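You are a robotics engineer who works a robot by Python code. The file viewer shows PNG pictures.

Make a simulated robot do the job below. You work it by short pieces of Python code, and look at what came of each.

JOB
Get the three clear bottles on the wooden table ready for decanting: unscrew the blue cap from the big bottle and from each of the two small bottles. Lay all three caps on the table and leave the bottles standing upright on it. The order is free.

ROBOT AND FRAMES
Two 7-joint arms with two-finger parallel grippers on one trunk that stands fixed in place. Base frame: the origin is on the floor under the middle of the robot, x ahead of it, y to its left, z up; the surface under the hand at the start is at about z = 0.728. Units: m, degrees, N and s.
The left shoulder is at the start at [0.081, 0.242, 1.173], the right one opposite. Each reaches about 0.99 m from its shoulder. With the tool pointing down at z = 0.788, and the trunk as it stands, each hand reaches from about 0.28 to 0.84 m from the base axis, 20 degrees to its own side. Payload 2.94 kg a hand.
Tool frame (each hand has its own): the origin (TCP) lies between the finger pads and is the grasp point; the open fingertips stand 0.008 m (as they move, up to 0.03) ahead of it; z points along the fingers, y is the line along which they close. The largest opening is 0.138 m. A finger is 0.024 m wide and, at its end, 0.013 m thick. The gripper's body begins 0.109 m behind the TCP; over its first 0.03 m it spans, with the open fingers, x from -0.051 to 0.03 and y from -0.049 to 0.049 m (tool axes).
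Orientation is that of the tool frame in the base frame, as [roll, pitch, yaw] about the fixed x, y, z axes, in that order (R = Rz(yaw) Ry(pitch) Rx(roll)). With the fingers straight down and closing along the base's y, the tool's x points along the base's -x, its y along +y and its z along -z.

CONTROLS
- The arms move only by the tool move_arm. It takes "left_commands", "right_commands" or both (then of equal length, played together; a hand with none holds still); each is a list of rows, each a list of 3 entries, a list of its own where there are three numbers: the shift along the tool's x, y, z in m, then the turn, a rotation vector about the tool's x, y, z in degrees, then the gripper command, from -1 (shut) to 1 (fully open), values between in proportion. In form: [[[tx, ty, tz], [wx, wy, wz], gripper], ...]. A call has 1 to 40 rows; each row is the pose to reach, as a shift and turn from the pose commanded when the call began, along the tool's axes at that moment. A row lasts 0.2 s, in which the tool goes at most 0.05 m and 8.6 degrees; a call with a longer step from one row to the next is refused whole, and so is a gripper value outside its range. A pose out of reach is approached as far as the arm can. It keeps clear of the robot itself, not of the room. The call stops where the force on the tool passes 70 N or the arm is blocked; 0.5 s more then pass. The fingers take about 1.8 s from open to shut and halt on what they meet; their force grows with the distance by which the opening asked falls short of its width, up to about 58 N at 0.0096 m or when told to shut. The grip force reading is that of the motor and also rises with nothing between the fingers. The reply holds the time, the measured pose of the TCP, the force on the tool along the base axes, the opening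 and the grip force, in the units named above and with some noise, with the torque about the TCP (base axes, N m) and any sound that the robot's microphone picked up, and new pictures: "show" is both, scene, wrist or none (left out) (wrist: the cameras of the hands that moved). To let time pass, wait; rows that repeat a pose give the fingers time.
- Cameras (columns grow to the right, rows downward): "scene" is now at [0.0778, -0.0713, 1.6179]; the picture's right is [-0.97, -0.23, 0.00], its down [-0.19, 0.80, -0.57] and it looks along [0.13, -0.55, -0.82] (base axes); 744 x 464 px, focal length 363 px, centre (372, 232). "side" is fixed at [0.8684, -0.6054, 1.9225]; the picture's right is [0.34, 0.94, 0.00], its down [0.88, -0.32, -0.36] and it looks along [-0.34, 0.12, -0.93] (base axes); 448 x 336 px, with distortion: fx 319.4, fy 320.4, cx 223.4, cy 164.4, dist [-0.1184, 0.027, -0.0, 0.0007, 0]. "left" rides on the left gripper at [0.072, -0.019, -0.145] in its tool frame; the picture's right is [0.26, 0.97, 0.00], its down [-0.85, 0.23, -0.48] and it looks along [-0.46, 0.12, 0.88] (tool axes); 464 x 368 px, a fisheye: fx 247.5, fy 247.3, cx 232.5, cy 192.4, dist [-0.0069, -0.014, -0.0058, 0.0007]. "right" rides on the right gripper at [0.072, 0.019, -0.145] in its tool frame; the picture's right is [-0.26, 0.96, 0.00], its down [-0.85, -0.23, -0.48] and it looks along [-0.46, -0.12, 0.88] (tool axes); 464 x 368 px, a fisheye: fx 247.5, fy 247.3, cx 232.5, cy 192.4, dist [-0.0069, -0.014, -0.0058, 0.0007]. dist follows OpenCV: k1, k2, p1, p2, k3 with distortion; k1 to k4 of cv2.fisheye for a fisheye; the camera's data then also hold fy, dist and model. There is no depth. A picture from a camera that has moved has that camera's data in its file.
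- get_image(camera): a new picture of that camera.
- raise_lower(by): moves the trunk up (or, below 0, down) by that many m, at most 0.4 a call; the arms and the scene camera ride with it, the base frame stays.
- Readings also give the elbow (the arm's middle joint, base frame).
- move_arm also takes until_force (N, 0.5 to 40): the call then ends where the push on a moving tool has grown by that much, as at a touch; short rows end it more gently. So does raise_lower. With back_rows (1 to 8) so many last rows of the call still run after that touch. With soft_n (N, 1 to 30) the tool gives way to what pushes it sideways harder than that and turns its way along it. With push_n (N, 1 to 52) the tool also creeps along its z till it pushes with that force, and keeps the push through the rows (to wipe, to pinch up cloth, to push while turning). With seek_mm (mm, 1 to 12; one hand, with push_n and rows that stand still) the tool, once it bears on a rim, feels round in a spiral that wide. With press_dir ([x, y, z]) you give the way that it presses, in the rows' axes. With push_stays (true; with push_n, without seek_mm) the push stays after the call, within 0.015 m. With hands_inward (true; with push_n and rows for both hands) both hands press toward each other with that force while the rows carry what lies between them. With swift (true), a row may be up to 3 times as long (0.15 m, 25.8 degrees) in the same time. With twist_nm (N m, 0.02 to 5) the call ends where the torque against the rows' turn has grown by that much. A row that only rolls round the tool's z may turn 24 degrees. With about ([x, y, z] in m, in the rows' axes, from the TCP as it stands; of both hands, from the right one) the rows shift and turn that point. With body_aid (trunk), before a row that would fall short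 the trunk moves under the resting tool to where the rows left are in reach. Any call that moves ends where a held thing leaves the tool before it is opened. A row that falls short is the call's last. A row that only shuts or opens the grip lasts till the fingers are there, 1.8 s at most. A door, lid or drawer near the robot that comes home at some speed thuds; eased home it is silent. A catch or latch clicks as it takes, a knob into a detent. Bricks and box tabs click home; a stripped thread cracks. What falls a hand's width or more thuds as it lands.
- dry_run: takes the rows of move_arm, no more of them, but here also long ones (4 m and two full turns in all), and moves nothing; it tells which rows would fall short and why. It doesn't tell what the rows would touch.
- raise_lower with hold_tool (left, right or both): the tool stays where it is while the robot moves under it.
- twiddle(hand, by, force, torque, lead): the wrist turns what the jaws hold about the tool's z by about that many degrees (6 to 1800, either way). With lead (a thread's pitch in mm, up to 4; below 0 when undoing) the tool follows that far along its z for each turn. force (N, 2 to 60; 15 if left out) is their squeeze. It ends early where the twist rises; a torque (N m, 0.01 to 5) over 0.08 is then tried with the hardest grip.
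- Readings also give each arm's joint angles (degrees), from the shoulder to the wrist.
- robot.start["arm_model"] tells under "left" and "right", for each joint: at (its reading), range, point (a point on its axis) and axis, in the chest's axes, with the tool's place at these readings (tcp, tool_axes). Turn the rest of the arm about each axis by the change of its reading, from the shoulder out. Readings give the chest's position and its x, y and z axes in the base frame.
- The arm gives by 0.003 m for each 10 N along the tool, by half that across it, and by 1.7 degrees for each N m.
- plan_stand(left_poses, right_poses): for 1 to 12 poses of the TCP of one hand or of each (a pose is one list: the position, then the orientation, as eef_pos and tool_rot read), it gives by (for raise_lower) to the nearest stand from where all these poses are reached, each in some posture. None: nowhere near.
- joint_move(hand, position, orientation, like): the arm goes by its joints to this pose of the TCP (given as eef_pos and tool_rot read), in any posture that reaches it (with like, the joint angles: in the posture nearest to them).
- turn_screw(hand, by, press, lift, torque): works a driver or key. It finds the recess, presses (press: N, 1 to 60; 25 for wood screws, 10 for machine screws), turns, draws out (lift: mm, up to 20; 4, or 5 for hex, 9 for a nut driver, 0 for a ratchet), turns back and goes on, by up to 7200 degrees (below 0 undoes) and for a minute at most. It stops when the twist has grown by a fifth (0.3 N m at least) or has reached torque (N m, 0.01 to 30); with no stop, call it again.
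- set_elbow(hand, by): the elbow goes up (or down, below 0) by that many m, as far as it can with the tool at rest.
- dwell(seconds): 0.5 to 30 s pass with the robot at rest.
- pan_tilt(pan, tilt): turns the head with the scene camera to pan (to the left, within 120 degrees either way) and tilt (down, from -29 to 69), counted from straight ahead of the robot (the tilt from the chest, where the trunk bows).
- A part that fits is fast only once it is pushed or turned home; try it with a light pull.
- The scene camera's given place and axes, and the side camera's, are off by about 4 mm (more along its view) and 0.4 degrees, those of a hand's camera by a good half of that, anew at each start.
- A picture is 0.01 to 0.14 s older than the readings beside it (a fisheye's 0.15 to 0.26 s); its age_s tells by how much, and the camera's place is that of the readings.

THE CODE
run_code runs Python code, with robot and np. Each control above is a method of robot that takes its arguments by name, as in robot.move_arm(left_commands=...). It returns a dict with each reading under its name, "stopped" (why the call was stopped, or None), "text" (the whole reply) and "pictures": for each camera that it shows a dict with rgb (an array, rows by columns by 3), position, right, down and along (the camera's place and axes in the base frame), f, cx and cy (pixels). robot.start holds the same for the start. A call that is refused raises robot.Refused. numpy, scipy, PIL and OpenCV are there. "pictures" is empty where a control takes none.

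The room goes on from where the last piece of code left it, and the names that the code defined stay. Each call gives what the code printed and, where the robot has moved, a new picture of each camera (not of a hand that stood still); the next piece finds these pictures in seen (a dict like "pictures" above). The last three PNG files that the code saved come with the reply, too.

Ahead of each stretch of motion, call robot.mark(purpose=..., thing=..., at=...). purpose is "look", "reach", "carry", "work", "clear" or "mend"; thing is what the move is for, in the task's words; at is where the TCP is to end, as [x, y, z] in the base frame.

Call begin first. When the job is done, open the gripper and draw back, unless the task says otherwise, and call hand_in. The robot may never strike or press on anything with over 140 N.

Request:
begin()

```text
The code runs in /workdir/runs/start0.
t: 0.0
left_eef_pos: [0.5034, -0.0887, 1.1032]
left_tool_rot: [180.0, 0.0, -179.9]
left_ft_force: [-0.3, -0.8, -0.4]
left_torque: [0.01, -0.01, 0.0]
left_gripper_width: 0.1378
left_grip_force: 0.0
left_joint angles: [98.0, 23.0, -47.0, 99.4, 98.3, -115.1, 98.9]
left_elbow: [0.4548, 0.2329, 1.2117]
right_eef_pos: [0.3544, -0.517, 1.0275]
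right_tool_rot: [180.0, 0.0, -179.9]
right_ft_force: [-0.2, 0.1, -0.4]
right_torque: [0.02, 0.0, 0.01]
right_gripper_width: 0.1378
right_grip_force: 0.0
right_joint angles: [33.3, 138.1, -34.5, 130.1, 127.1, -65.2, 15.5]
right_elbow: [0.0234, -0.5178, 1.4109]
trunk travel left (down, up): [-0.325, 0.409]
chest position: [0.037, -0.0001, 1.1534]
chest axes: [[0.9947, -0.0004, -0.1028], [0.0004, 1.0, 0.0004], [0.1028, -0.0004, 0.9947]]
head pan, tilt: [-76.7, 55.2]
at 0 s; pictures: scene, right, left, side
```

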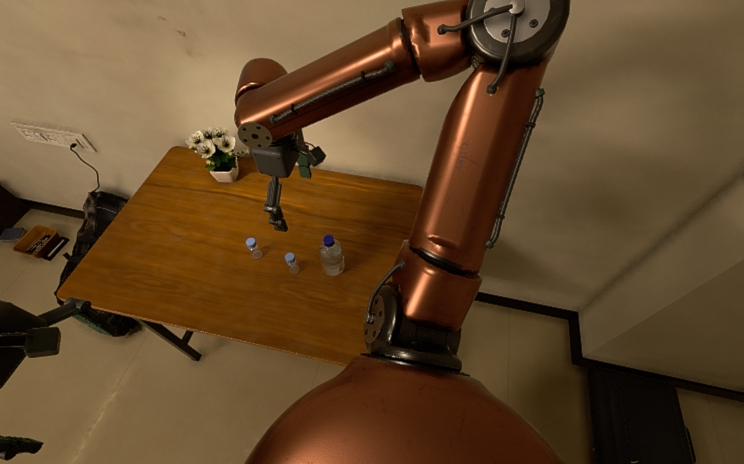

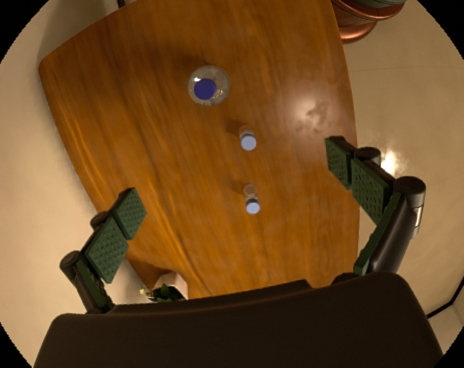

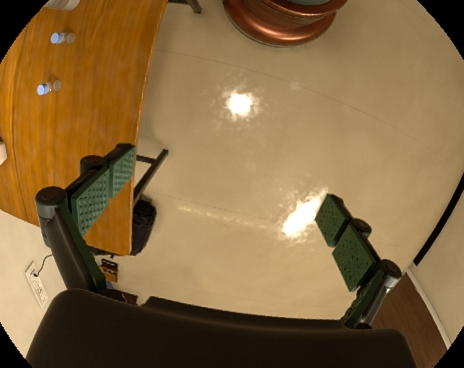

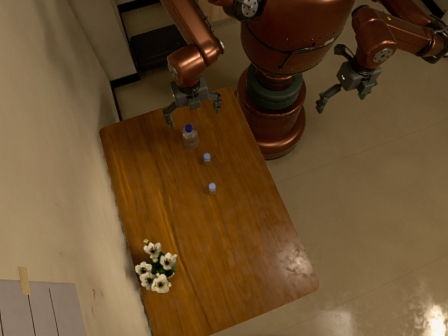

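```python
import cv2, json
from PIL import Image
from scipy.spatial.transform import Rotation as Rot
S=robot.start
print(S.keys())
print(S['arm_model'])
for k,p in S['pictures'].items():
    print(k,{a:b for a,b in p.items() if a!='rgb'})
def crop(p,box,s,name):
    im=Image.fromarray(np.asarray(p['rgb']).astype(np.uint8)).crop(box)
    im=im.resize((im.width*s,im.height*s),Image.BICUBIC); im.save(name)
P=S['pictures']
crop(P['scene'],(230,220,360,290),8,'a.png')
crop(P['right'],(170,50,290,230),6,'b.png')
crop(P['side'],(165,110,235,205),10,'c.png')
```

```text
dict_keys(['stopped', 'text', 't', 'left_eef_pos', 'left_tool_rot', 'left_ft_force', 'left_torque', 'left_gripper_width', 'left_grip_force', 'left_joint angles', 'left_elbow', 'right_eef_pos', 'right_tool_rot', 'right_ft_force', 'right_torque', 'right_gripper_width', 'right_grip_force', 'right_joint angles', 'right_elbow', 'trunk travel left (down, up)', 'chest position', 'chest axes', 'head pan, tilt', 'pictures', 'arm_model'])
{'left': {'at': [97.97, 22.99, -47.01, 99.42, 98.32, -115.09, 98.86], 'range': [[-66.0, 170.0], [-23.0, 147.0], [-147.0, 147.0], [2.0, 144.0], [-164.0, 164.0], [-115.0, 115.0], [-172.0, 172.0]], 'point': [[0.0197, 0.1754, 0.0001], [0.0413, 0.242, 0.0238], [0.152, 0.2482, 0.042], [0.4095, 0.2344, 0.0984], [0.42, 0.1326, 0.1508], [0.4415, -0.0878, 0.2533], [0.4471, -0.0878, 0.1986]], 'axis': [[0.0, -0.9554, -0.2952], [-0.139, -0.2923, 0.9462], [-0.9852, -0.0558, -0.1619], [0.1699, -0.4371, -0.8832], [0.1825, 0.8947, -0.4077], [-0.9828, 0.1542, -0.1015], [-0.1027, 0.0003, 0.9947]], 'slides': [False, False, False, False, False, False, False], 'tcp': [0.4679, -0.0879, -0.0024], 'tool_axes': [[-0.9947, 0.0003, -0.1027], [0.0003, 1.0, -0.0003], [0.1027, -0.0003, -0.9947]]}, 'right': {'at': [33.3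, 138.11, -34.53, 130.06, 127.1, -65.19, 15.54], 'range': [[-66.0, 170.0], [-23.0, 147.0], [-147.0, 147.0], [2.0, 144.0], [-164.0, 164.0], [-115.0, 115.0], [-172.0, 172.0]], 'point': [[0.0196, -0.1745, 0.0002], [0.0316, -0.2474, 0.0036], [-0.0001, -0.3252, 0.0782], [-0.0438, -0.515, 0.2564], [0.0698, -0.5103, 0.2389], [0.3018, -0.5163, 0.1637], [0.3075, -0.5163, 0.109]], 'axis': [[-0.0001, -0.9552, 0.2959], [-0.8357, -0.1624, -0.5247], [-0.2823, -0.6924, 0.664], [0.0856, 0.6712, 0.7363], [0.913, 0.243, -0.3277], [0.2665, -0.9634, 0.028], [0.1026, -0.0005, -0.9947]], 'slides': [False, False, False, False, False, False, False], 'tcp': [0.3282, -0.5164, -0.0919], 'tool_axes': [[-0.9947, -0.0001, -0.1026], [0.0, 1.0, -0.0005], [0.1026, -0.0005, -0.9947]]}}
scene {'position': array([ 0.0778, -0.0713,  1.6179]), 'right': array([-9.732e-01, -2.299e-01,  2.000e-04]), 'down': array([-0.189 ,  0.7996, -0.57  ]), 'along': array([ 0.1309, -0.5548, -0.8216]), 'f': 363.0, 'cx': 372.0, 'cy': 232.0, 'age_s': 0.027}
right {'position': array([ 0.2829, -0.4974,  1.1738]), 'right': array([ 0.2623,  0.965 , -0.0012]), 'down': array([ 0.849 , -0.2301,  0.4755]), 'along': array([ 0.4586, -0.1257, -0.8796]), 'f': 247.5, 'cx': 232.5, 'cy': 192.4, 'fy': 247.3, 'dist': array([-0.0069, -0.014 , -0.0058,  0.0007]), 'model': 'fisheye', 'age_s': 0.201}
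left {'position': array([ 0.4324, -0.1082,  1.2487]), 'right': array([-0.2606,  0.9654,  0.0023]), 'down': array([0.8498, 0.2282, 0.4751]), 'along': array([ 0.4582,  0.1259, -0.88  ]), 'f': 247.5, 'cx': 232.5, 'cy': 192.4, 'fy': 247.3, 'dist': array([-0.0069, -0.014 , -0.0058,  0.0007]), 'model': 'fisheye', 'age_s': 0.203}
side {'position': array([ 0.8684, -0.6054,  1.9225]), 'right': array([0.3447, 0.9387, 0.    ]), 'down': array([ 0.8754, -0.3214, -0.361 ]), 'along': array([-0.3389,  0.1244, -0.9326]), 'f': 319.4, 'cx': 223.4, 'cy': 164.4, 'fy': 320.4, 'dist': array([-0.1184,  0.027 , -0.    ,  0.0007,  0.    ]), 'model': 'radial', 'age_s': 0.051}
at 0 s; pictures: a.png, b.png, c.png
```

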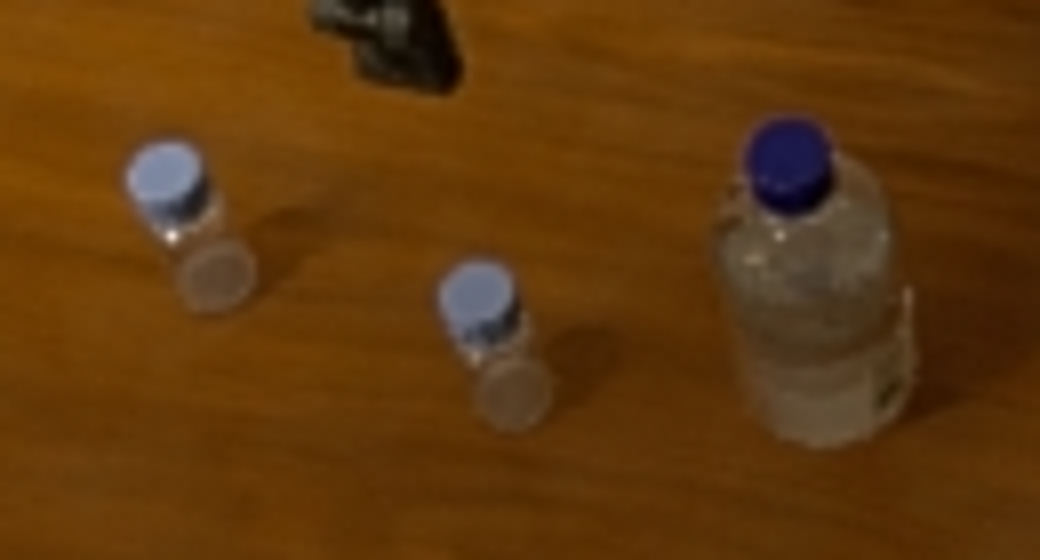

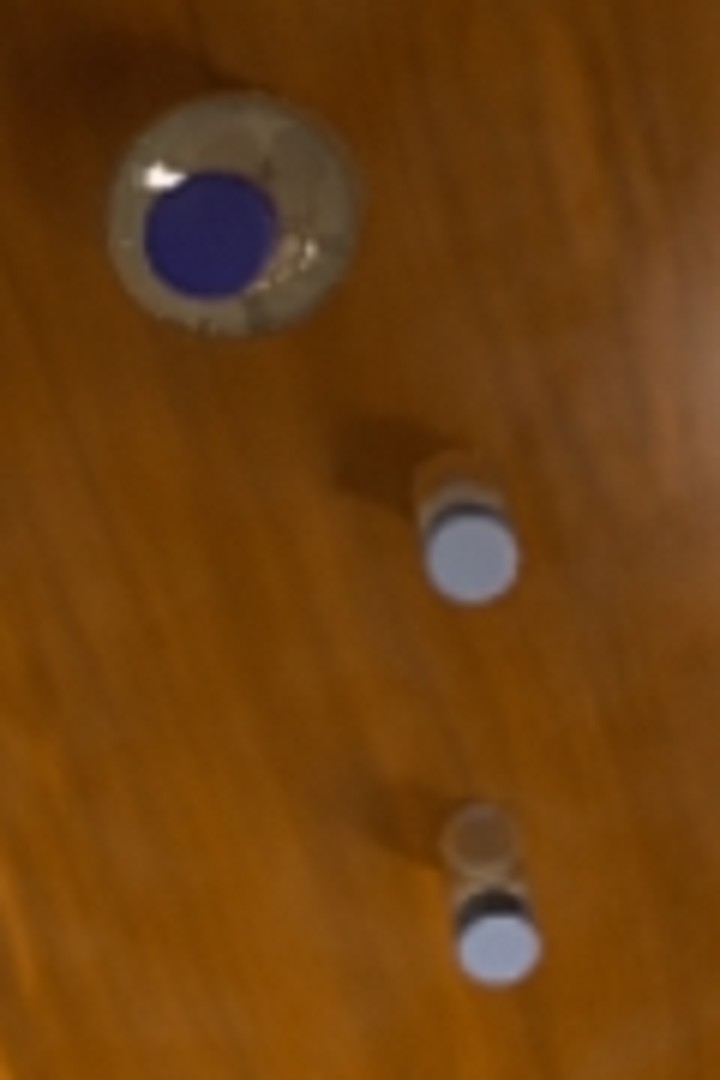

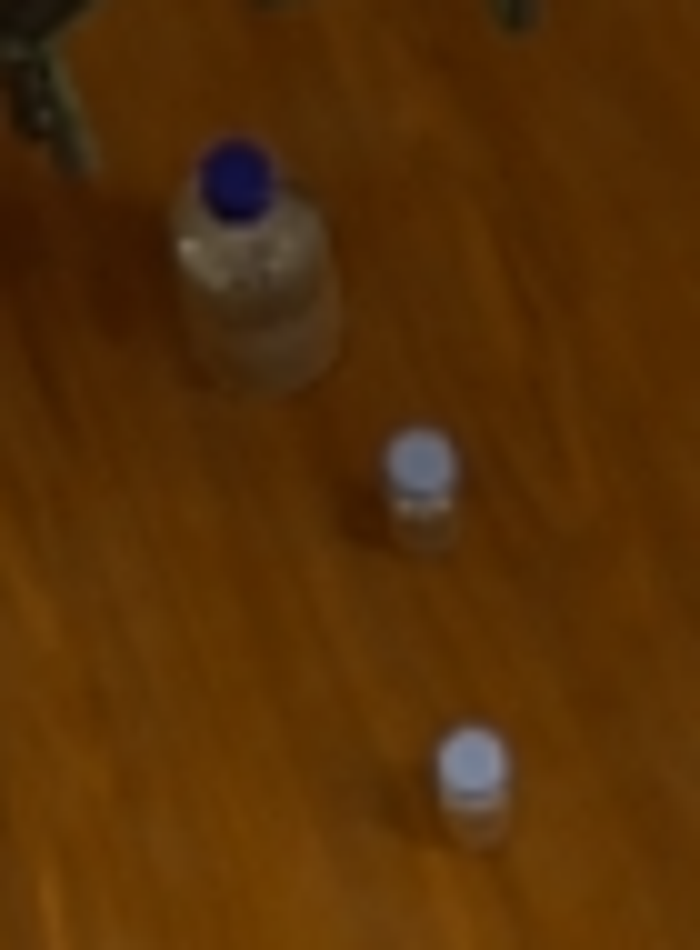

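```python
def ray(p,u,v):
    f=p['f'];fy=p.get('fy',f)
    K=np.array([[f,0,p['cx']],[0,fy,p['cy']],[0,0,1.]])
    pt=np.array([[[u,v]]],float)
    m=p.get('model')
    if m=='fisheye': x,y=cv2.fisheye.undistortPoints(pt,K,np.array(p['dist'],float))[0,0]
    elif m=='radial': x,y=cv2.undistortPoints(pt,K,np.array(p['dist'],float))[0,0]
    else: x,y=(u-p['cx'])/f,(v-p['cy'])/fy
    d=x*np.array(p['right'])+y*np.array(p['down'])+np.array(p['along'])
    return np.array(p['position']),d/np.linalg.norm(d)
def proj(p,X):
    X=np.atleast_2d(np.array(X,float))-p['position']
    c=np.stack([X@p['right'],X@p['down'],X@p['along']],1)
    f=p['f'];fy=p.get('fy',f)
    K=np.array([[f,0,p['cx']],[0,fy,p['cy']],[0,0,1.]])
    m=p.get('model')
    if m=='fisheye': o=cv2.fisheye.projectPoints(c[None],np.zeros(3),np.zeros(3),K,np.array(p['dist'],float))[0][0]
    elif m=='radial': o=cv2.projectPoints(c,np.zeros(3),np.zeros(3),K,np.array(p['dist'],float))[0][:,0]
    else: o=np.stack([f*c[:,0]/c[:,2]+p['cx'],fy*c[:,1]/c[:,2]+p['cy']],1)
    return o
def tri(rs):
    A=sum(np.eye(3)-np.outer(d,d) for o,d in rs); b=sum((np.eye(3)-np.outer(d,d))@o for o,d in rs)
    X=np.linalg.solve(A,b)
    return X,[round(float(np.linalg.norm(np.cross(X-o,d))),4) for o,d in rs]
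def onz(r,z):
    o,d=r; return o+d*(z-o[2])/d[2]
def c2p(x,y,box,s): return (box[0]+(x+.5)/s-.5, box[1]+(y+.5)/s-.5)
sc=lambda x,y: ray(P['scene'],*c2p(x,y,(230,220),8))
rc=lambda x,y: ray(P['right'],*c2p(x,y,(170,50),6))
sd=lambda x,y: ray(P['side'],*c2p(x,y,(165,110),10))
np.set_printoptions(precision=4,suppress=True)
print('big',tri([sc(787,158),rc(210,235),sd(236,176)]))
print('mid',tri([sc(476,292),rc(472,558),sd(421,462)]))
print('far',tri([sc(165,173),rc(498,948),sd(472,760)]))
print('base far',tri([sc(216,275),rc(480,840),sd(477,818)]), onz(sc(216,275),.73),onz(rc(480,840),.73))
print('base mid',onz(sc(513,395),.73))
crop(P['left'],(20,0,110,110),8,'a.png')
for n,(u,v) in dict(a=(57,294),b=(173,146),c=(423,187),d=(345,365)).items(): print(n,onz(ray(P['scene'],u,v),.728))
for n,(u,v) in dict(a=(100,130),b=(232,87),c=(319,288)).items(): print(n,onz(ray(P['side'],u,v),.728))
```

```text
big (array([ 0.2981, -0.5361,  0.8621]), [0.0026, 0.0022, 0.0004])
mid (array([ 0.4027, -0.503 ,  0.7928]), [0.0022, 0.0021, 0.0002])
far (array([ 0.5225, -0.5238,  0.7929]), [0.0022, 0.0015, 0.0009])
base far (array([ 0.5235, -0.5251,  0.7224]), [0.0028, 0.0024, 0.0006]) [ 0.5227 -0.5208  0.73  ] [ 0.5171 -0.5257  0.73  ]
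base mid [ 0.4024 -0.4991  0.73  ]
a [ 0.9909 -0.2831  0.728 ]
b [ 0.9969 -0.8725  0.728 ]
c [ 0.0987 -0.8845  0.728 ]
d [ 0.1936 -0.2827  0.728 ]
a [ 0.1051 -0.8869  0.728 ]
b [ 0.1013 -0.283   0.728 ]
c [ 0.9955 -0.2882  0.728 ]
at 0 s; pictures: a.png
```

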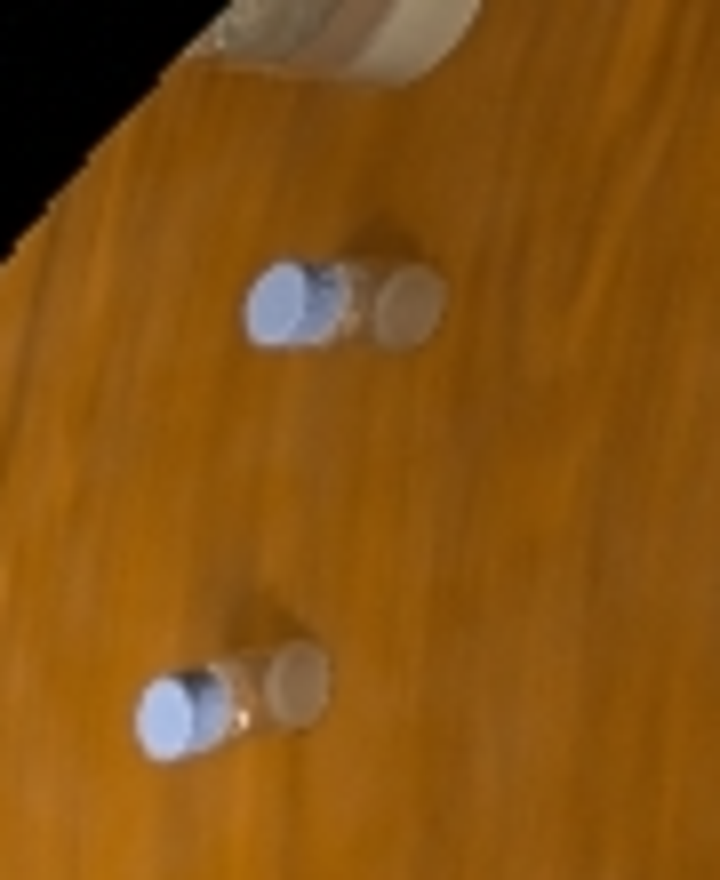

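```python
lc=lambda x,y: ray(P['left'],*c2p(x,y,(20,0),8))
print('mid',tri([sc(476,292),rc(472,558),sd(421,462),lc(276,304)]), tri([rc(472,558),lc(276,304)]))
print('far',tri([sc(165,173),rc(498,948),sd(472,760),lc(165,717)]), tri([rc(498,948),lc(165,717)]))
print('base',tri([rc(480,840),lc(297,685)]), onz(lc(409,306),.729))
B={'big':np.array([.297,-.536]),'mid':np.array([.402,-.503]),'far':np.array([.522,-.524])}
def side_R(az,tilt):
    a,t=np.radians([az,tilt])
    z=np.array([np.cos(a)*np.cos(t),np.sin(a)*np.cos(t),-np.sin(t)])
    x=np.array([np.cos(a)*np.sin(t),np.sin(a)*np.sin(t),np.cos(t)])
    return np.stack([x,np.cross(z,x),z],1)
def eul(R): return Rot.from_matrix(R).as_euler('xyz',degrees=True).tolist()
def mat(e): return Rot.from_euler('xyz',e,degrees=True).as_matrix()
def down_R(yaw): return mat([180,0,yaw])
for az in (-50,-60,-70,-80,-90):
    for n in B:
        R=side_R(az,20)
        p=np.array([*B[n],.752 if n!='big' else .78])-.012*R[:,2]
        r=robot.plan_stand(left_poses=[p.tolist()+eul(R)])
        print(az,n,r['text'])
crop(P['scene'],(220,100,340,240),6,'a.png')
crop(P['side'],(305,20,400,120),8,'b.png')
crop(P['side'],(150,40,240,135),8,'c.png')
```

```text
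mid (array([ 0.4036, -0.5034,  0.7946]), [0.0018, 0.0034, 0.0006, 0.0035]) (array([ 0.4035, -0.505 ,  0.7937]), [0.0032, 0.0032])
far (array([ 0.5233, -0.5242,  0.7949]), [0.0024, 0.0029, 0.0011, 0.0038]) (array([ 0.5242, -0.5261,  0.7936]), [0.0031, 0.0031])
base (array([ 0.5241, -0.5276,  0.7243]), [0.0038, 0.0038]) [ 0.4055 -0.5044  0.729 ]
-50 big by: None
-50 mid by: -0.2
-50 far by: -0.2
-60 big by: None
-60 mid by: -0.2
-60 far by: -0.2
-70 big by: -0.1
-70 mid by: -0.1
-70 far by: -0.3
-80 big by: -0.1
-80 mid by: -0.2
-80 far by: -0.3
-90 big by: -0.1
-90 mid by: -0.2
-90 far by: -0.3
at 0 s; pictures: scene, side, a.png, b.png, c.png
```

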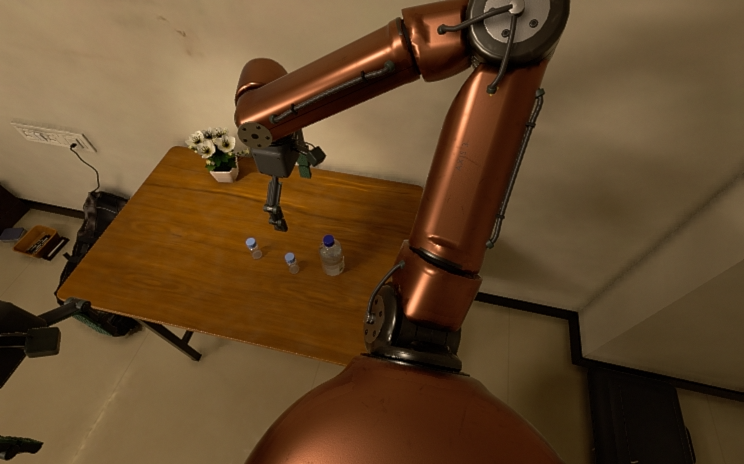

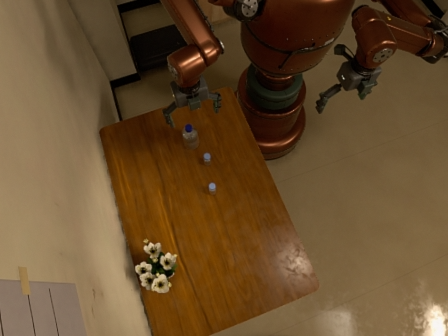

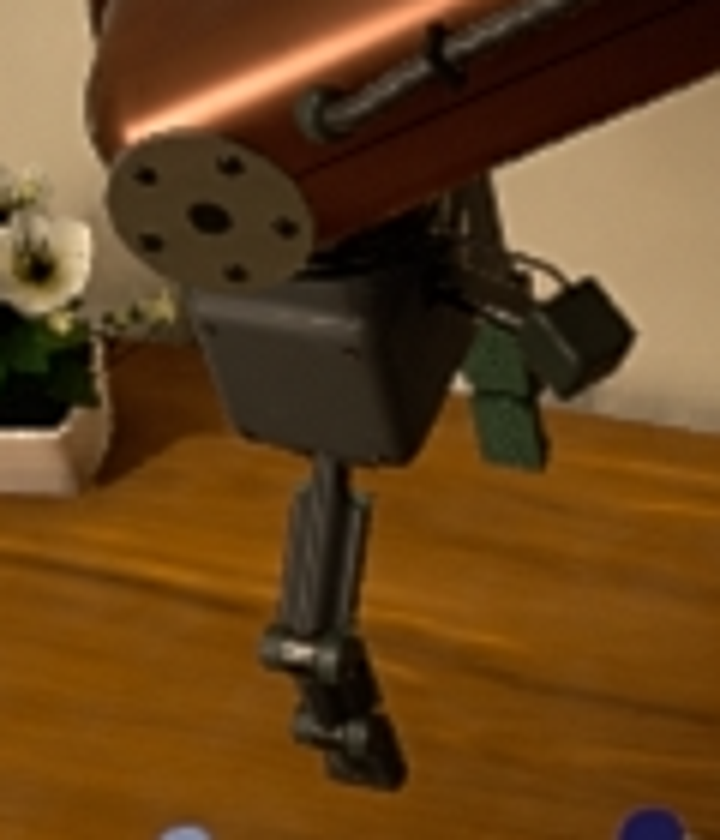

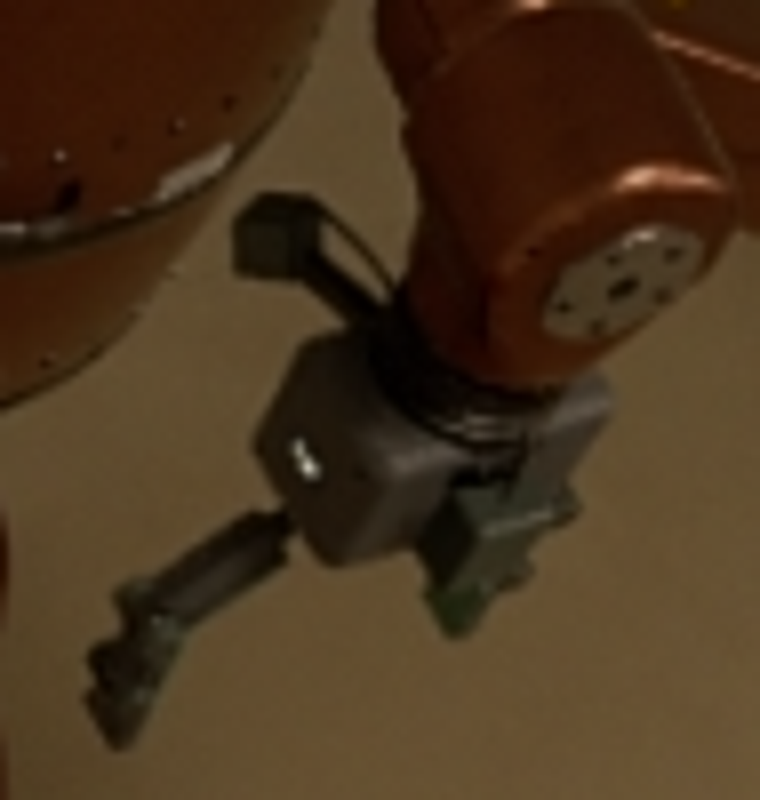

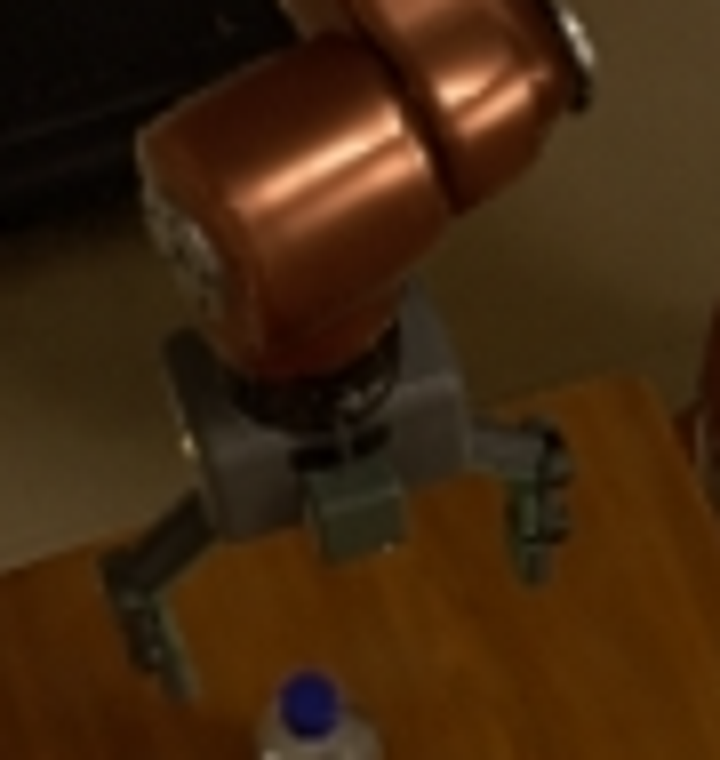

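```python
from scipy.optimize import least_squares
AM=S['arm_model']
def fk(h,q,cp,cA):
    m=AM[h]; R=np.eye(3); t=np.zeros(3); pts=[]
    for i in range(7):
        a=np.array(m['axis'][i]);a=a/np.linalg.norm(a);p=np.array(m['point'][i])
        pts.append(R@p+t)
        Ri=Rot.from_rotvec(a*np.radians(q[i]-m['at'][i])).as_matrix()
        t=R@(p-Ri@p)+t; R=R@Ri
    C=np.array(cA).T
    return C@(R@np.array(m['tcp'])+t)+cp, C@R@np.array(m['tool_axes']).T, [C@x+cp for x in pts]
for h in ('left','right'):
    p,R,pts=fk(h,S[h+'_joint angles'],np.array(S['chest position']),S['chest axes']); print(p,eul(R),pts[3])
def ik(h,p,R,q0,cp,cA,w=2e-5):
    rg=np.array(AM[h]['range'])
    def f(q):
        a,b,_=fk(h,q,cp,cA)
        return np.r_[a-p,.2*Rot.from_matrix(b@R.T).as_rotvec(),w*(q-q0)]
    r=least_squares(f,np.clip(q0,rg[:,0]+.5,rg[:,1]-.5),bounds=(rg[:,0],rg[:,1]))
    return r.x,np.linalg.norm(r.fun[:6])
def LP(n,az,tilt):
    R=side_R(az,tilt)
    return np.array([*B[n],.75 if n!='big' else .775])-.012*R[:,2],R
for tilt in (22,26,30):
  for n,azs in (('far',(-45,-55,-62)),('mid',(-55,-62,-70)),('big',(-66,-72,-80))):
    o=[]
    for az in azs:
        p,R=LP(n,az,tilt)
        o.append((az,robot.plan_stand(left_poses=[p.tolist()+eul(R),(p-.08*R[:,2]).tolist()+eul(R)])['text']))
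    print(tilt,n,o)
```

```text
[ 0.5024 -0.0881  1.1032] [-179.99785917272968, 0.037135245890659155, -179.9737549453441] [0.4545 0.2341 1.2095]
[ 0.3537 -0.5163  1.028 ] [-179.99935255266666, -0.028710829664799122, -179.92570225879942] [ 0.0196 -0.5152  1.4127]
22 far [(-45, 'by: -0.2'), (-55, 'by: -0.2'), (-62, 'by: -0.2')]
22 mid [(-55, 'by: -0.1'), (-62, 'by: -0.1'), (-70, 'by: -0.1')]
22 big [(-66, 'by: -0.1'), (-72, 'by: -0.1'), (-80, 'by: -0.1')]
26 far [(-45, 'by: -0.2'), (-55, 'by: -0.2'), (-62, 'by: -0.2')]
26 mid [(-55, 'by: -0.1'), (-62, 'by: -0.1'), (-70, 'by: -0.1')]
26 big [(-66, 'by: -0.1'), (-72, 'by: -0.1'), (-80, 'by: -0.1')]
30 far [(-45, 'by: -0.2'), (-55, 'by: -0.2'), (-62, 'by: -0.2')]
30 mid [(-55, 'by: -0.1'), (-62, 'by: -0.2'), (-70, 'by: -0.1')]
30 big [(-66, 'by: -0.1'), (-72, 'by: -0.1'), (-80, 'by: -0.1')]
at 0 s; pictures: scene, side
```

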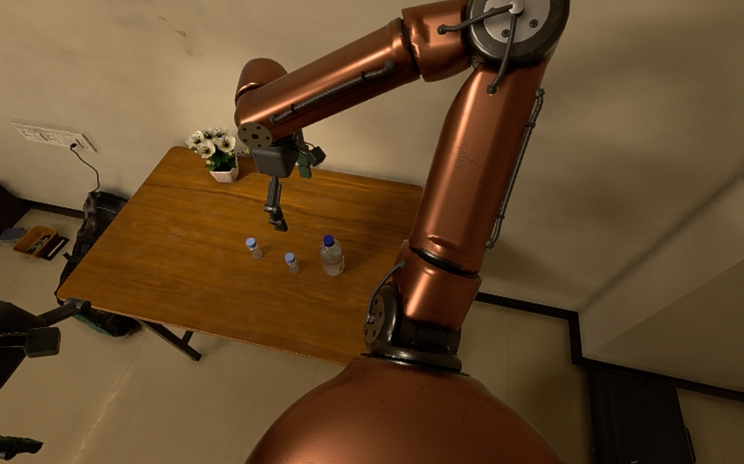

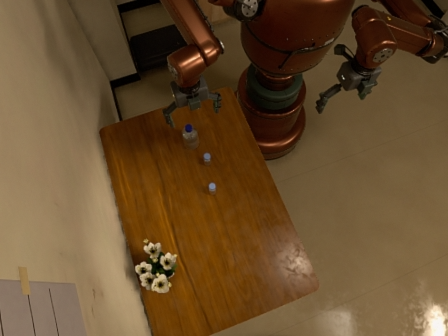

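```python
TOP={'big':.862,'mid':.794,'far':.794}
for AZ in ({'far':-52,'mid':-64,'big':-74},{'far':-55,'mid':-68,'big':-78},{'far':-55,'mid':-70,'big':-84}):
    L=[];Rr=[]
    for n in B:
        p,R=LP(n,AZ[n],24)
        L+= [p.tolist()+eul(R),(p-.08*R[:,2]).tolist()+eul(R)]
        Rr+=[[*B[n],TOP[n]+.015,180,0,180],[*B[n],TOP[n]+.07,180,0,180]]
    print(AZ,robot.plan_stand(left_poses=L)['text'],robot.plan_stand(right_poses=Rr)['text'],robot.plan_stand(left_poses=L,right_poses=Rr)['text'])
cp=np.array(S['chest position'])+[0,0,-.2]
AZ={'far':-55,'mid':-68,'big':-78}
for n in B:
    p,R=LP(n,AZ[n],24)
    for q0 in (S['left_joint angles'],[90,-10,-60,40,0,0,0],[90,-10,-60,40,90,-30,-90]):
        q,e=ik('left',p,R,np.array(q0,float),cp,S['chest axes']); print(n,q.round(0),round(e,4),fk('left',q,cp,S['chest axes'])[2][3])
    q,e=ik('right',np.array([*B[n],TOP[n]+.015]),down_R(180),np.array(S['right_joint angles']),cp,S['chest axes']); print(' R',n,q.round(0),round(e,4),fk('right',q,cp,S['chest axes'])[2][3])
for dz in (0,-.05,-.1,-.2):
    q,e=ik('right',np.array(S['right_eef_pos'])+[0,0,dz],down_R(180),np.array(S['right_joint angles']),cp,S['chest axes']); print(' R',dz,q.round(0),round(e,4),fk('right',q,cp,S['chest axes'])[2][3])
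```

```text
{'far': -52, 'mid': -64, 'big': -74} by: -0.1 by: 0.0 by: -0.1
{'far': -55, 'mid': -68, 'big': -78} by: -0.1 by: 0.0 by: -0.1
{'far': -55, 'mid': -70, 'big': -84} by: -0.2 by: 0.0 by: -0.2
big [ 40. -23. -62.  93.  28. -48. 172.] 0.07 [0.2275 0.0541 0.6735]
big [ 134.  -12. -110.   86.   -6.  -30.  -31.] 0.0 [ 0.3204 -0.0243  1.0969]
big [  92.  -13.  -86.   90.   13.  -45. -102.] 0.0 [0.3802 0.0324 0.8853]
 R big [ 46. 147. -44. 131. 133. -72.   6.] 0.0 [-0.0458 -0.4848  1.2216]
mid [ 38. -23. -54.  89.  21. -49. 172.] 0.0606 [0.2223 0.0575 0.6684]
mid [ 128.   -9. -116.   84.   -3.  -33.  -33.] 0.0 [0.3523 0.0001 1.0761]
mid [  87.   -8.  -87.   87.    9.  -46. -100.] 0.0 [0.3969 0.068  0.8671]
 R mid [ 27. 127. -24. 126. 120. -70.  24.] 0.0 [ 0.063  -0.5546  1.1697]
far [ 56. -23. -44.  69.  31. -39. 172.] 0.0835 [0.2924 0.0383 0.7331]
far [ 126.  -16. -122.   66.   13.  -27.  -36.] 0.0 [ 0.3378 -0.0246  1.0464]
far [ 93. -13. -88.  66.  14. -42. -94.] 0.0 [0.3807 0.0303 0.8928]
 R far [ 57.  96. -40. 106. 102. -95.  28.] 0.0 [ 0.1737 -0.6018  1.0279]
 R 0 [ 34. 143. -16. 108. 142. -94.   9.] 0.0 [ 0.0022 -0.484   1.238 ]
 R -0.05 [ 37. 142. -21. 115. 139. -87.  10.] 0.0 [-0.0018 -0.4935  1.229 ]
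 R -0.1 [ 37. 141. -27. 121. 136. -80.  12.] 0.0 [-0.0003 -0.5     1.2234]
 R -0.2 [ 33. 138. -35. 130. 127. -65.  16.] 0.0 [ 0.0202 -0.5157  1.2123]
at 0 s; pictures: scene, side
```

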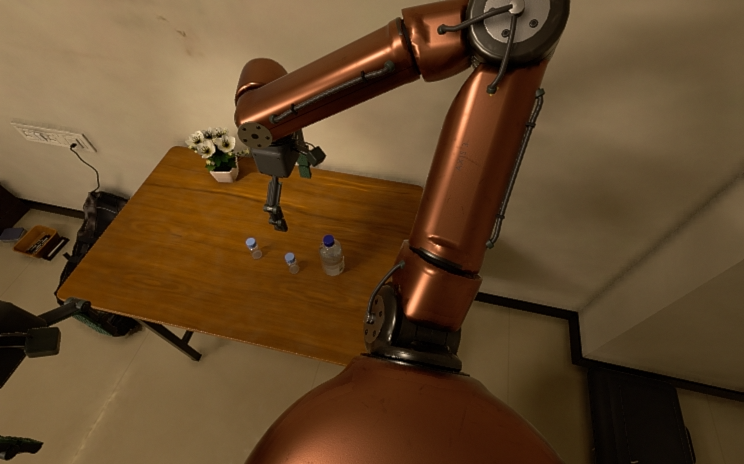

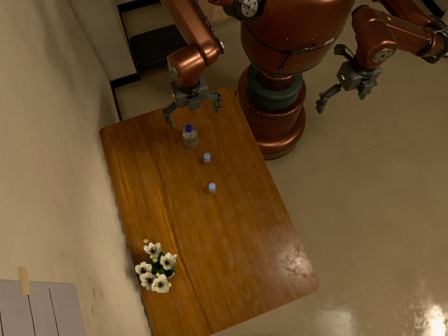

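```python
robot.mark(purpose='reach',thing='blue cap of the big bottle',at=[0.354,-0.517,0.8875])
r=robot.raise_lower(by=-0.14); print(r['text']); last=r
```

```text
t: 2.4
left_eef_pos: [0.5018, -0.0885, 0.9638]
left_tool_rot: [179.9, 0.1, -179.9]
left_ft_force: [0.3, -0.1, 0.2]
left_torque: [-0.05, 0.01, 0.02]
left_gripper_width: 0.1378
left_grip_force: 0.1
left_joint angles: [107.2, 27.3, -48.4, 107.6, 104.1, -112.3, 106.9]
left_elbow: [0.5028, 0.247, 1.0851]
right_eef_pos: [0.3549, -0.5163, 0.8873]
right_tool_rot: [179.9, 0.1, -179.9]
right_ft_force: [0.1, 0.7, -0.1]
right_torque: [-0.03, 0.02, -0.01]
right_gripper_width: 0.1378
right_grip_force: 0.0
right_joint angles: [51.9, 146.3, -47.3, 136.1, 128.3, -64.1, 11.6]
right_elbow: [0.0222, -0.4962, 1.2776]
trunk travel left (down, up): [-0.185, 0.549]
chest position: [0.0845, -0.0004, 1.0145]
chest axes: [[0.9724, 0.0, -0.2334], [0.0001, 1.0, 0.0004], [0.2334, -0.0004, 0.9724]]
head pan, tilt: [-76.7, 55.2]
at 2 s; pictures: scene, right, left, side
```

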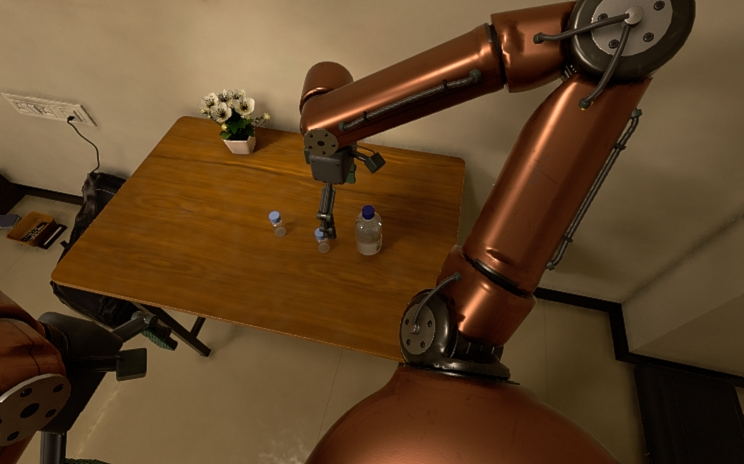

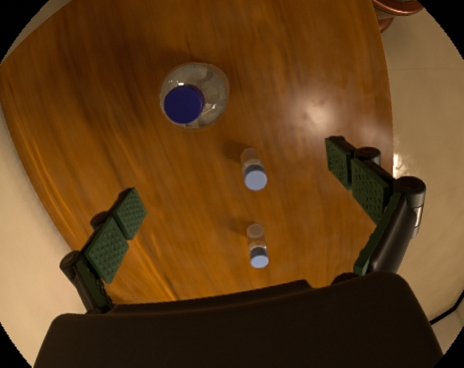

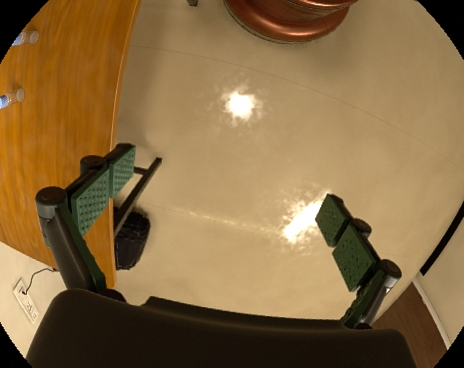

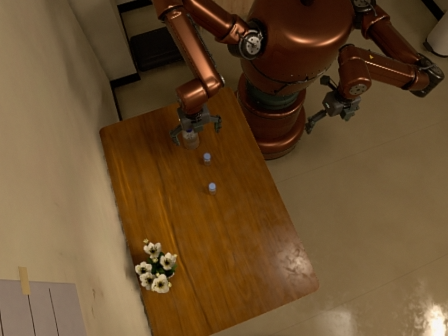

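```python
P1=dict(seen)
crop(P1['scene'],(255,190,395,270),7,'a.png')
crop(P1['right'],(145,50,285,280),5,'b.png')
def pose(h,r=None):
    r=r or last
    return np.array(r[h+'_eef_pos'],float),mat(r[h+'_tool_rot'])
def g(w): return float(np.clip(2*w/.1378-1,-1,1))
def torows(p0,R0,path):
    return [[(R0.T@(p-p0)).tolist(),Rot.from_matrix(R0.T@R).as_rotvec(degrees=True).tolist(),g(w)] for p,R,w in path]
cp=np.array(last['chest position']);cA=last['chest axes']
p0,R0=pose('right')
for tgt in ([.297,-.536,.88],[.297,-.536,.93],[.30,-.64,.76],[.402,-.503,.81]):
    print(robot.dry_run(right_commands=torows(p0,R0,[(np.array(tgt),down_R(180),.13)]))['text'])
    q,e=ik('right',np.array(tgt),down_R(180),np.array(last['right_joint angles']),cp,cA); print(' R',q.round(0),round(e,4),fk('right',q,cp,cA)[2][3])
for n in B:
    p,R=LP(n,AZ[n],22)
    for back in (0,.09):
      for q0 in ([110,0,-80,90,0,-40,-60],[110,0,-80,90,150,40,150]):
        q,e=ik('left',p-back*R[:,2],R,np.array(q0,float),cp,cA); print(n,back,q.round(0),round(e,4),fk('left',q,cp,cA)[2][3])
```

```text
every row is in reach
 R [ 94. 147. -78. 142. 114. -85.  16.] 0.0001 [-0.0608 -0.5384  1.1566]
every row is in reach
 R [ 93. 147. -68. 138. 121. -91.  15.] 0.0 [-0.0604 -0.5348  1.1651]
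every row is in reach
 R [ 44. 140. -73. 127. 117. -43.  -5.] 0.0 [ 0.0607 -0.5252  1.2578]
every row is in reach
 R [ 44. 133. -46. 137. 114. -58.  25.] 0.0 [ 0.0907 -0.5445  1.2399]
big 0 [ 111.  -15. -103.   88.   -2.  -43.  -68.] 0.0 [ 0.4123 -0.0051  0.9955]
big 0 [ 156.  -23. -110.   88.  164.   39.  172.] 0.0411 [ 0.2734 -0.0865  1.1642]
big 0.09 [ 114.   -5. -102.  108.   -2.  -54.  -68.] 0.0 [0.447  0.0383 1.0306]
big 0.09 [ 161.  -14. -109.  108.  164.   51.  172.] 0.0446 [ 0.2722 -0.0588  1.2238]
mid 0 [ 105.   -9. -105.   86.   -3.  -46.  -68.] 0.0 [0.4379 0.0327 0.9736]
mid 0 [ 146.  -21. -119.   86.  164.   42.  172.] 0.0469 [ 0.3194 -0.0698  1.1391]
mid 0.09 [ 108.   -0. -105.  107.   -3.  -57.  -67.] 0.0 [0.4673 0.0762 1.0076]
mid 0.09 [ 153.  -13. -117.  107.  164.   53.  172.] 0.0514 [ 0.3177 -0.0441  1.2017]
far 0 [ 104.  -13. -103.   68.    5.  -44.  -70.] 0.0 [0.4214 0.014  0.96  ]
far 0 [ 62. -23. -52.  69. 164.  45.  41.] 0.0296 [0.3228 0.0289 0.7816]
far 0.09 [ 108.   -3. -103.   93.    4.  -58.  -68.] 0.0 [0.4573 0.0584 0.9992]
far 0.09 [ 42. -23. -50.  92. 164.  58.  20.] 0.0247 [0.2519 0.0536 0.7185]
at 2 s; pictures: scene, side, a.png, b.png
```

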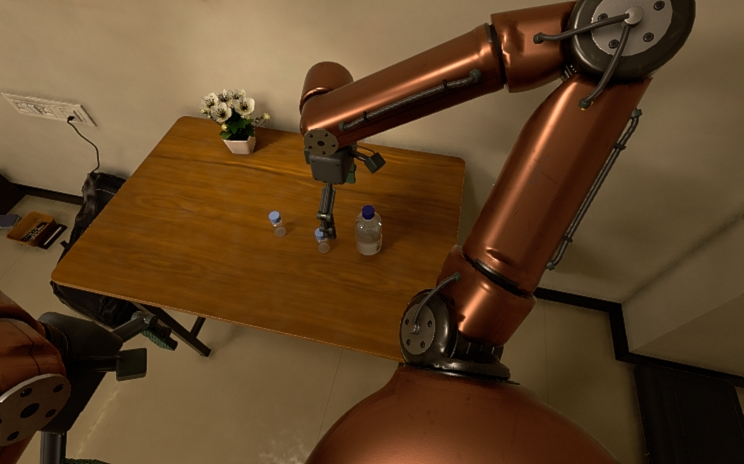

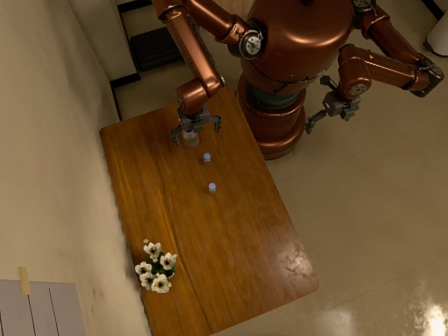

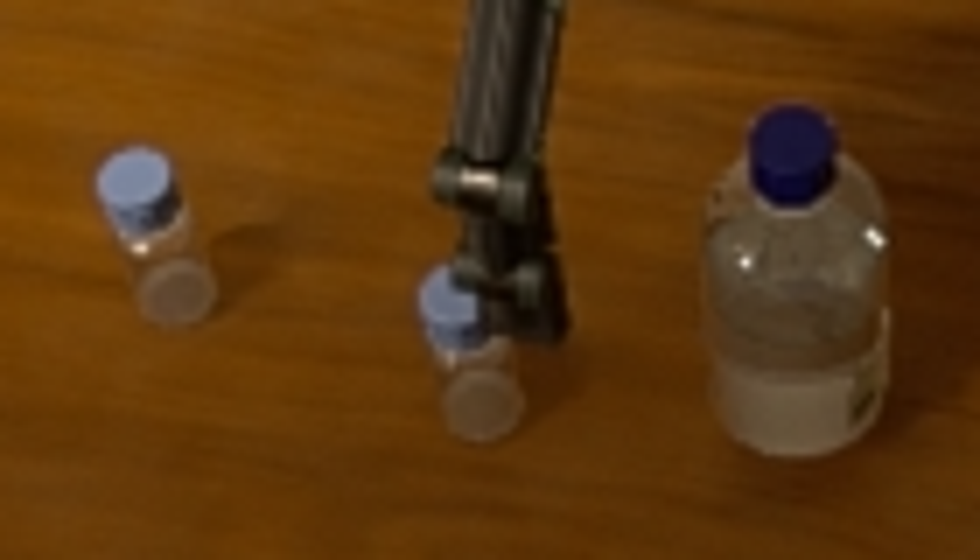

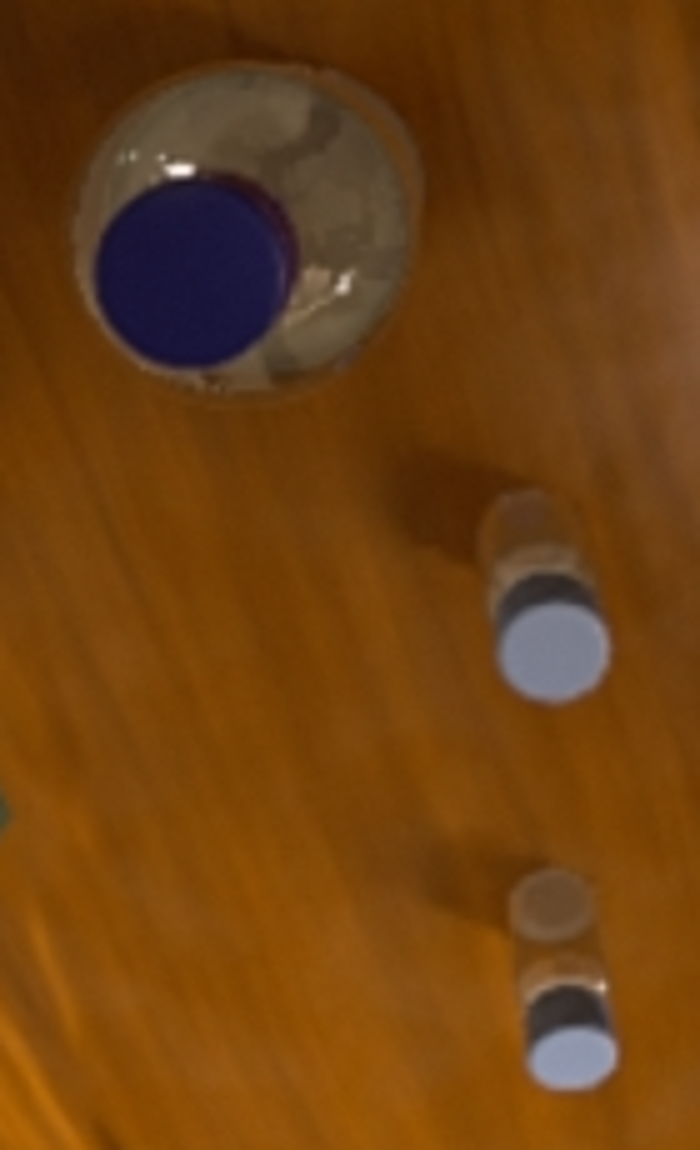

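```python
rc1=lambda x,y: ray(P1['right'],*c2p(x,y,(145,50),5))
sc1=lambda x,y: ray(P1['scene'],*c2p(x,y,(255,190),7))
print('big',tri([sc(787,158),rc(210,235),sd(236,176),rc1(191,274),sc1(792,138)]), onz(rc1(191,274),.862))
print('mid',tri([sc(476,292),rc(472,558),sd(421,462),rc1(553,651)]),tri([rc(472,558),rc1(553,651)]), onz(rc1(553,651),.794))
print('far',tri([sc(165,173),rc(498,948),sd(472,760),rc1(572,1056),sc1(134,176)]),tri([rc(498,948),rc1(572,1056)]), onz(rc1(572,1056),.794))
print('farbase',tri([rc(480,840),rc1(552,904)]),onz(rc1(552,904),.729),onz(sc1(177,292),.729))
print('cap d big',np.linalg.norm(onz(rc1(95,274),.862)-onz(rc1(288,274),.862)))
print('cap d mid',np.linalg.norm(onz(rc1(497,651),.794)-onz(rc1(610,651),.794)))
print('cap d far',np.linalg.norm(onz(rc1(527,1056),.794)-onz(rc1(618,1056),.794)))
print('base d far',np.linalg.norm(onz(rc1(510,904),.729)-onz(rc1(595,904),.729)))
print('body big',np.linalg.norm(onz(rc1(72,235),.81)-onz(rc1(420,235),.81)))
def overlay(p,circles,box,s,name,pts=None,gain=1.):
    a=np.clip(np.asarray(p['rgb']).astype(float)*gain,0,255).astype(np.uint8)
    im=Image.fromarray(a).crop(box); im=np.array(im.resize((im.width*s,im.height*s),Image.BICUBIC))
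    th=np.linspace(0,2*np.pi,40)
    for (x,y,z,r) in circles:
        o=proj(p,np.stack([x+r*np.cos(th),y+r*np.sin(th),z+0*th],1))
        for u,v in (o-box[:2]+.5)*s-.5: cv2.circle(im,(int(round(u)),int(round(v))),1,(0,255,0),-1)
    if pts is not None:
        for u,v in (proj(p,pts)-box[:2]+.5)*s-.5: cv2.circle(im,(int(round(u)),int(round(v))),2,(255,0,0),-1)
    Image.fromarray(im).save(name)
cs=[(.523,-.522,z,.0125) for z in (.794,.776,.729)]+[(.298,-.533,z,r) for z,r in ((.862,.0135),(.848,.0135),(.81,.031),(.729,.031))]
overlay(P1['scene'],cs,(255,190,395,270),7,'a.png')
# left path in joint space
qL=np.array(last['left_joint angles'])
p,R=LP('far',-56,22); pre=p-.075*R[:,2]+[0,0,.01]
qg,e=ik('left',pre,R,np.array([112,0,-100,95,5,-55,-60.]),cp,cA); print(pre,qg,e)
for s in np.linspace(0,1,11):
    a,b,pts=fk('left',qL+(qg-qL)*s,cp,cA); print(round(s,1),a,b[:,2],b[:,0],pts[3])
```

```text
big (array([ 0.2983, -0.5361,  0.8632]), [0.0026, 0.0024, 0.0003, 0.0013, 0.0019]) [ 0.2972 -0.5366  0.862 ]
mid (array([ 0.4025, -0.5031,  0.7922]), [0.0026, 0.0017, 0.0004, 0.0008]) (array([ 0.3995, -0.5034,  0.7966]), [0.0002, 0.0002]) [ 0.4007 -0.5033  0.794 ]
far (array([ 0.523 , -0.5239,  0.7926]), [0.0019, 0.0017, 0.0015, 0.0012, 0.0021]) (array([ 0.522 , -0.5245,  0.7918]), [0.0005, 0.0005]) [ 0.5199 -0.5238  0.794 ]
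farbase (array([ 0.5189, -0.5249,  0.7268]), [0.0009, 0.0009]) [ 0.5172 -0.5238  0.729 ] [ 0.523  -0.5216  0.729 ]
cap d big 0.027635832343727813
cap d mid 0.024520330128171595
cap d far 0.02478601129065553
base d far 0.026515599495742323
body big 0.06373065648442876
[ 0.4769 -0.4571  0.7926] [ 112.4006   -3.9381 -105.1274   90.1354    5.5215  -53.5172  -63.5769] 9.200430812531938e-07
0.0 [ 0.5021 -0.0887  0.9645] [ 0.0016 -0.0004 -1.    ] [-1.      0.0018 -0.0016] [0.5024 0.2425 1.0832]
0.1 [ 0.5267 -0.1308  0.9385] [ 0.1053 -0.0456 -0.9934] [-0.9594  0.2582 -0.1135] [0.5026 0.2207 1.078 ]
0.2 [ 0.5504 -0.1708  0.9153] [ 0.2223 -0.0902 -0.9708] [-0.8245  0.5141 -0.2365] [0.5015 0.1992 1.0726]
0.3 [ 0.5713 -0.2095  0.8959] [ 0.3439 -0.1385 -0.9287] [-0.5858  0.7413 -0.3275] [0.4991 0.1781 1.067 ]
0.4 [ 0.5872 -0.2478  0.8806] [ 0.46   -0.1956 -0.8661] [-0.2584  0.9037 -0.3413] [0.4956 0.1575 1.0613]
0.5 [ 0.5957 -0.2863  0.8688] [ 0.5596 -0.2657 -0.785 ] [ 0.1128  0.9628 -0.2455] [0.4909 0.1375 1.0555]
0.6 [ 0.5946 -0.3252  0.859 ] [ 0.6322 -0.3509 -0.6908] [ 0.4559  0.8894 -0.0346] [0.4851 0.1181 1.0495]
0.7 [ 0.5824 -0.3637  0.849 ] [ 0.6685 -0.4503 -0.592 ] [0.6874 0.678  0.2605] [0.4784 0.0995 1.0435]
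0.8 [ 0.5582 -0.4003  0.8364] [ 0.6622 -0.559  -0.499 ] [0.7357 0.3586 0.5746] [0.4707 0.0815 1.0375]
0.9 [ 0.5224 -0.4325  0.8184] [ 0.6112 -0.6689 -0.4231] [ 0.568  -0.0016  0.8231] [0.4622 0.0643 1.0314]
1.0 [ 0.4769 -0.4571  0.7926] [ 0.5185 -0.7687 -0.3746] [ 0.2095 -0.3106  0.9272] [0.4529 0.0479 1.0254]
at 2 s; pictures: a.png
```

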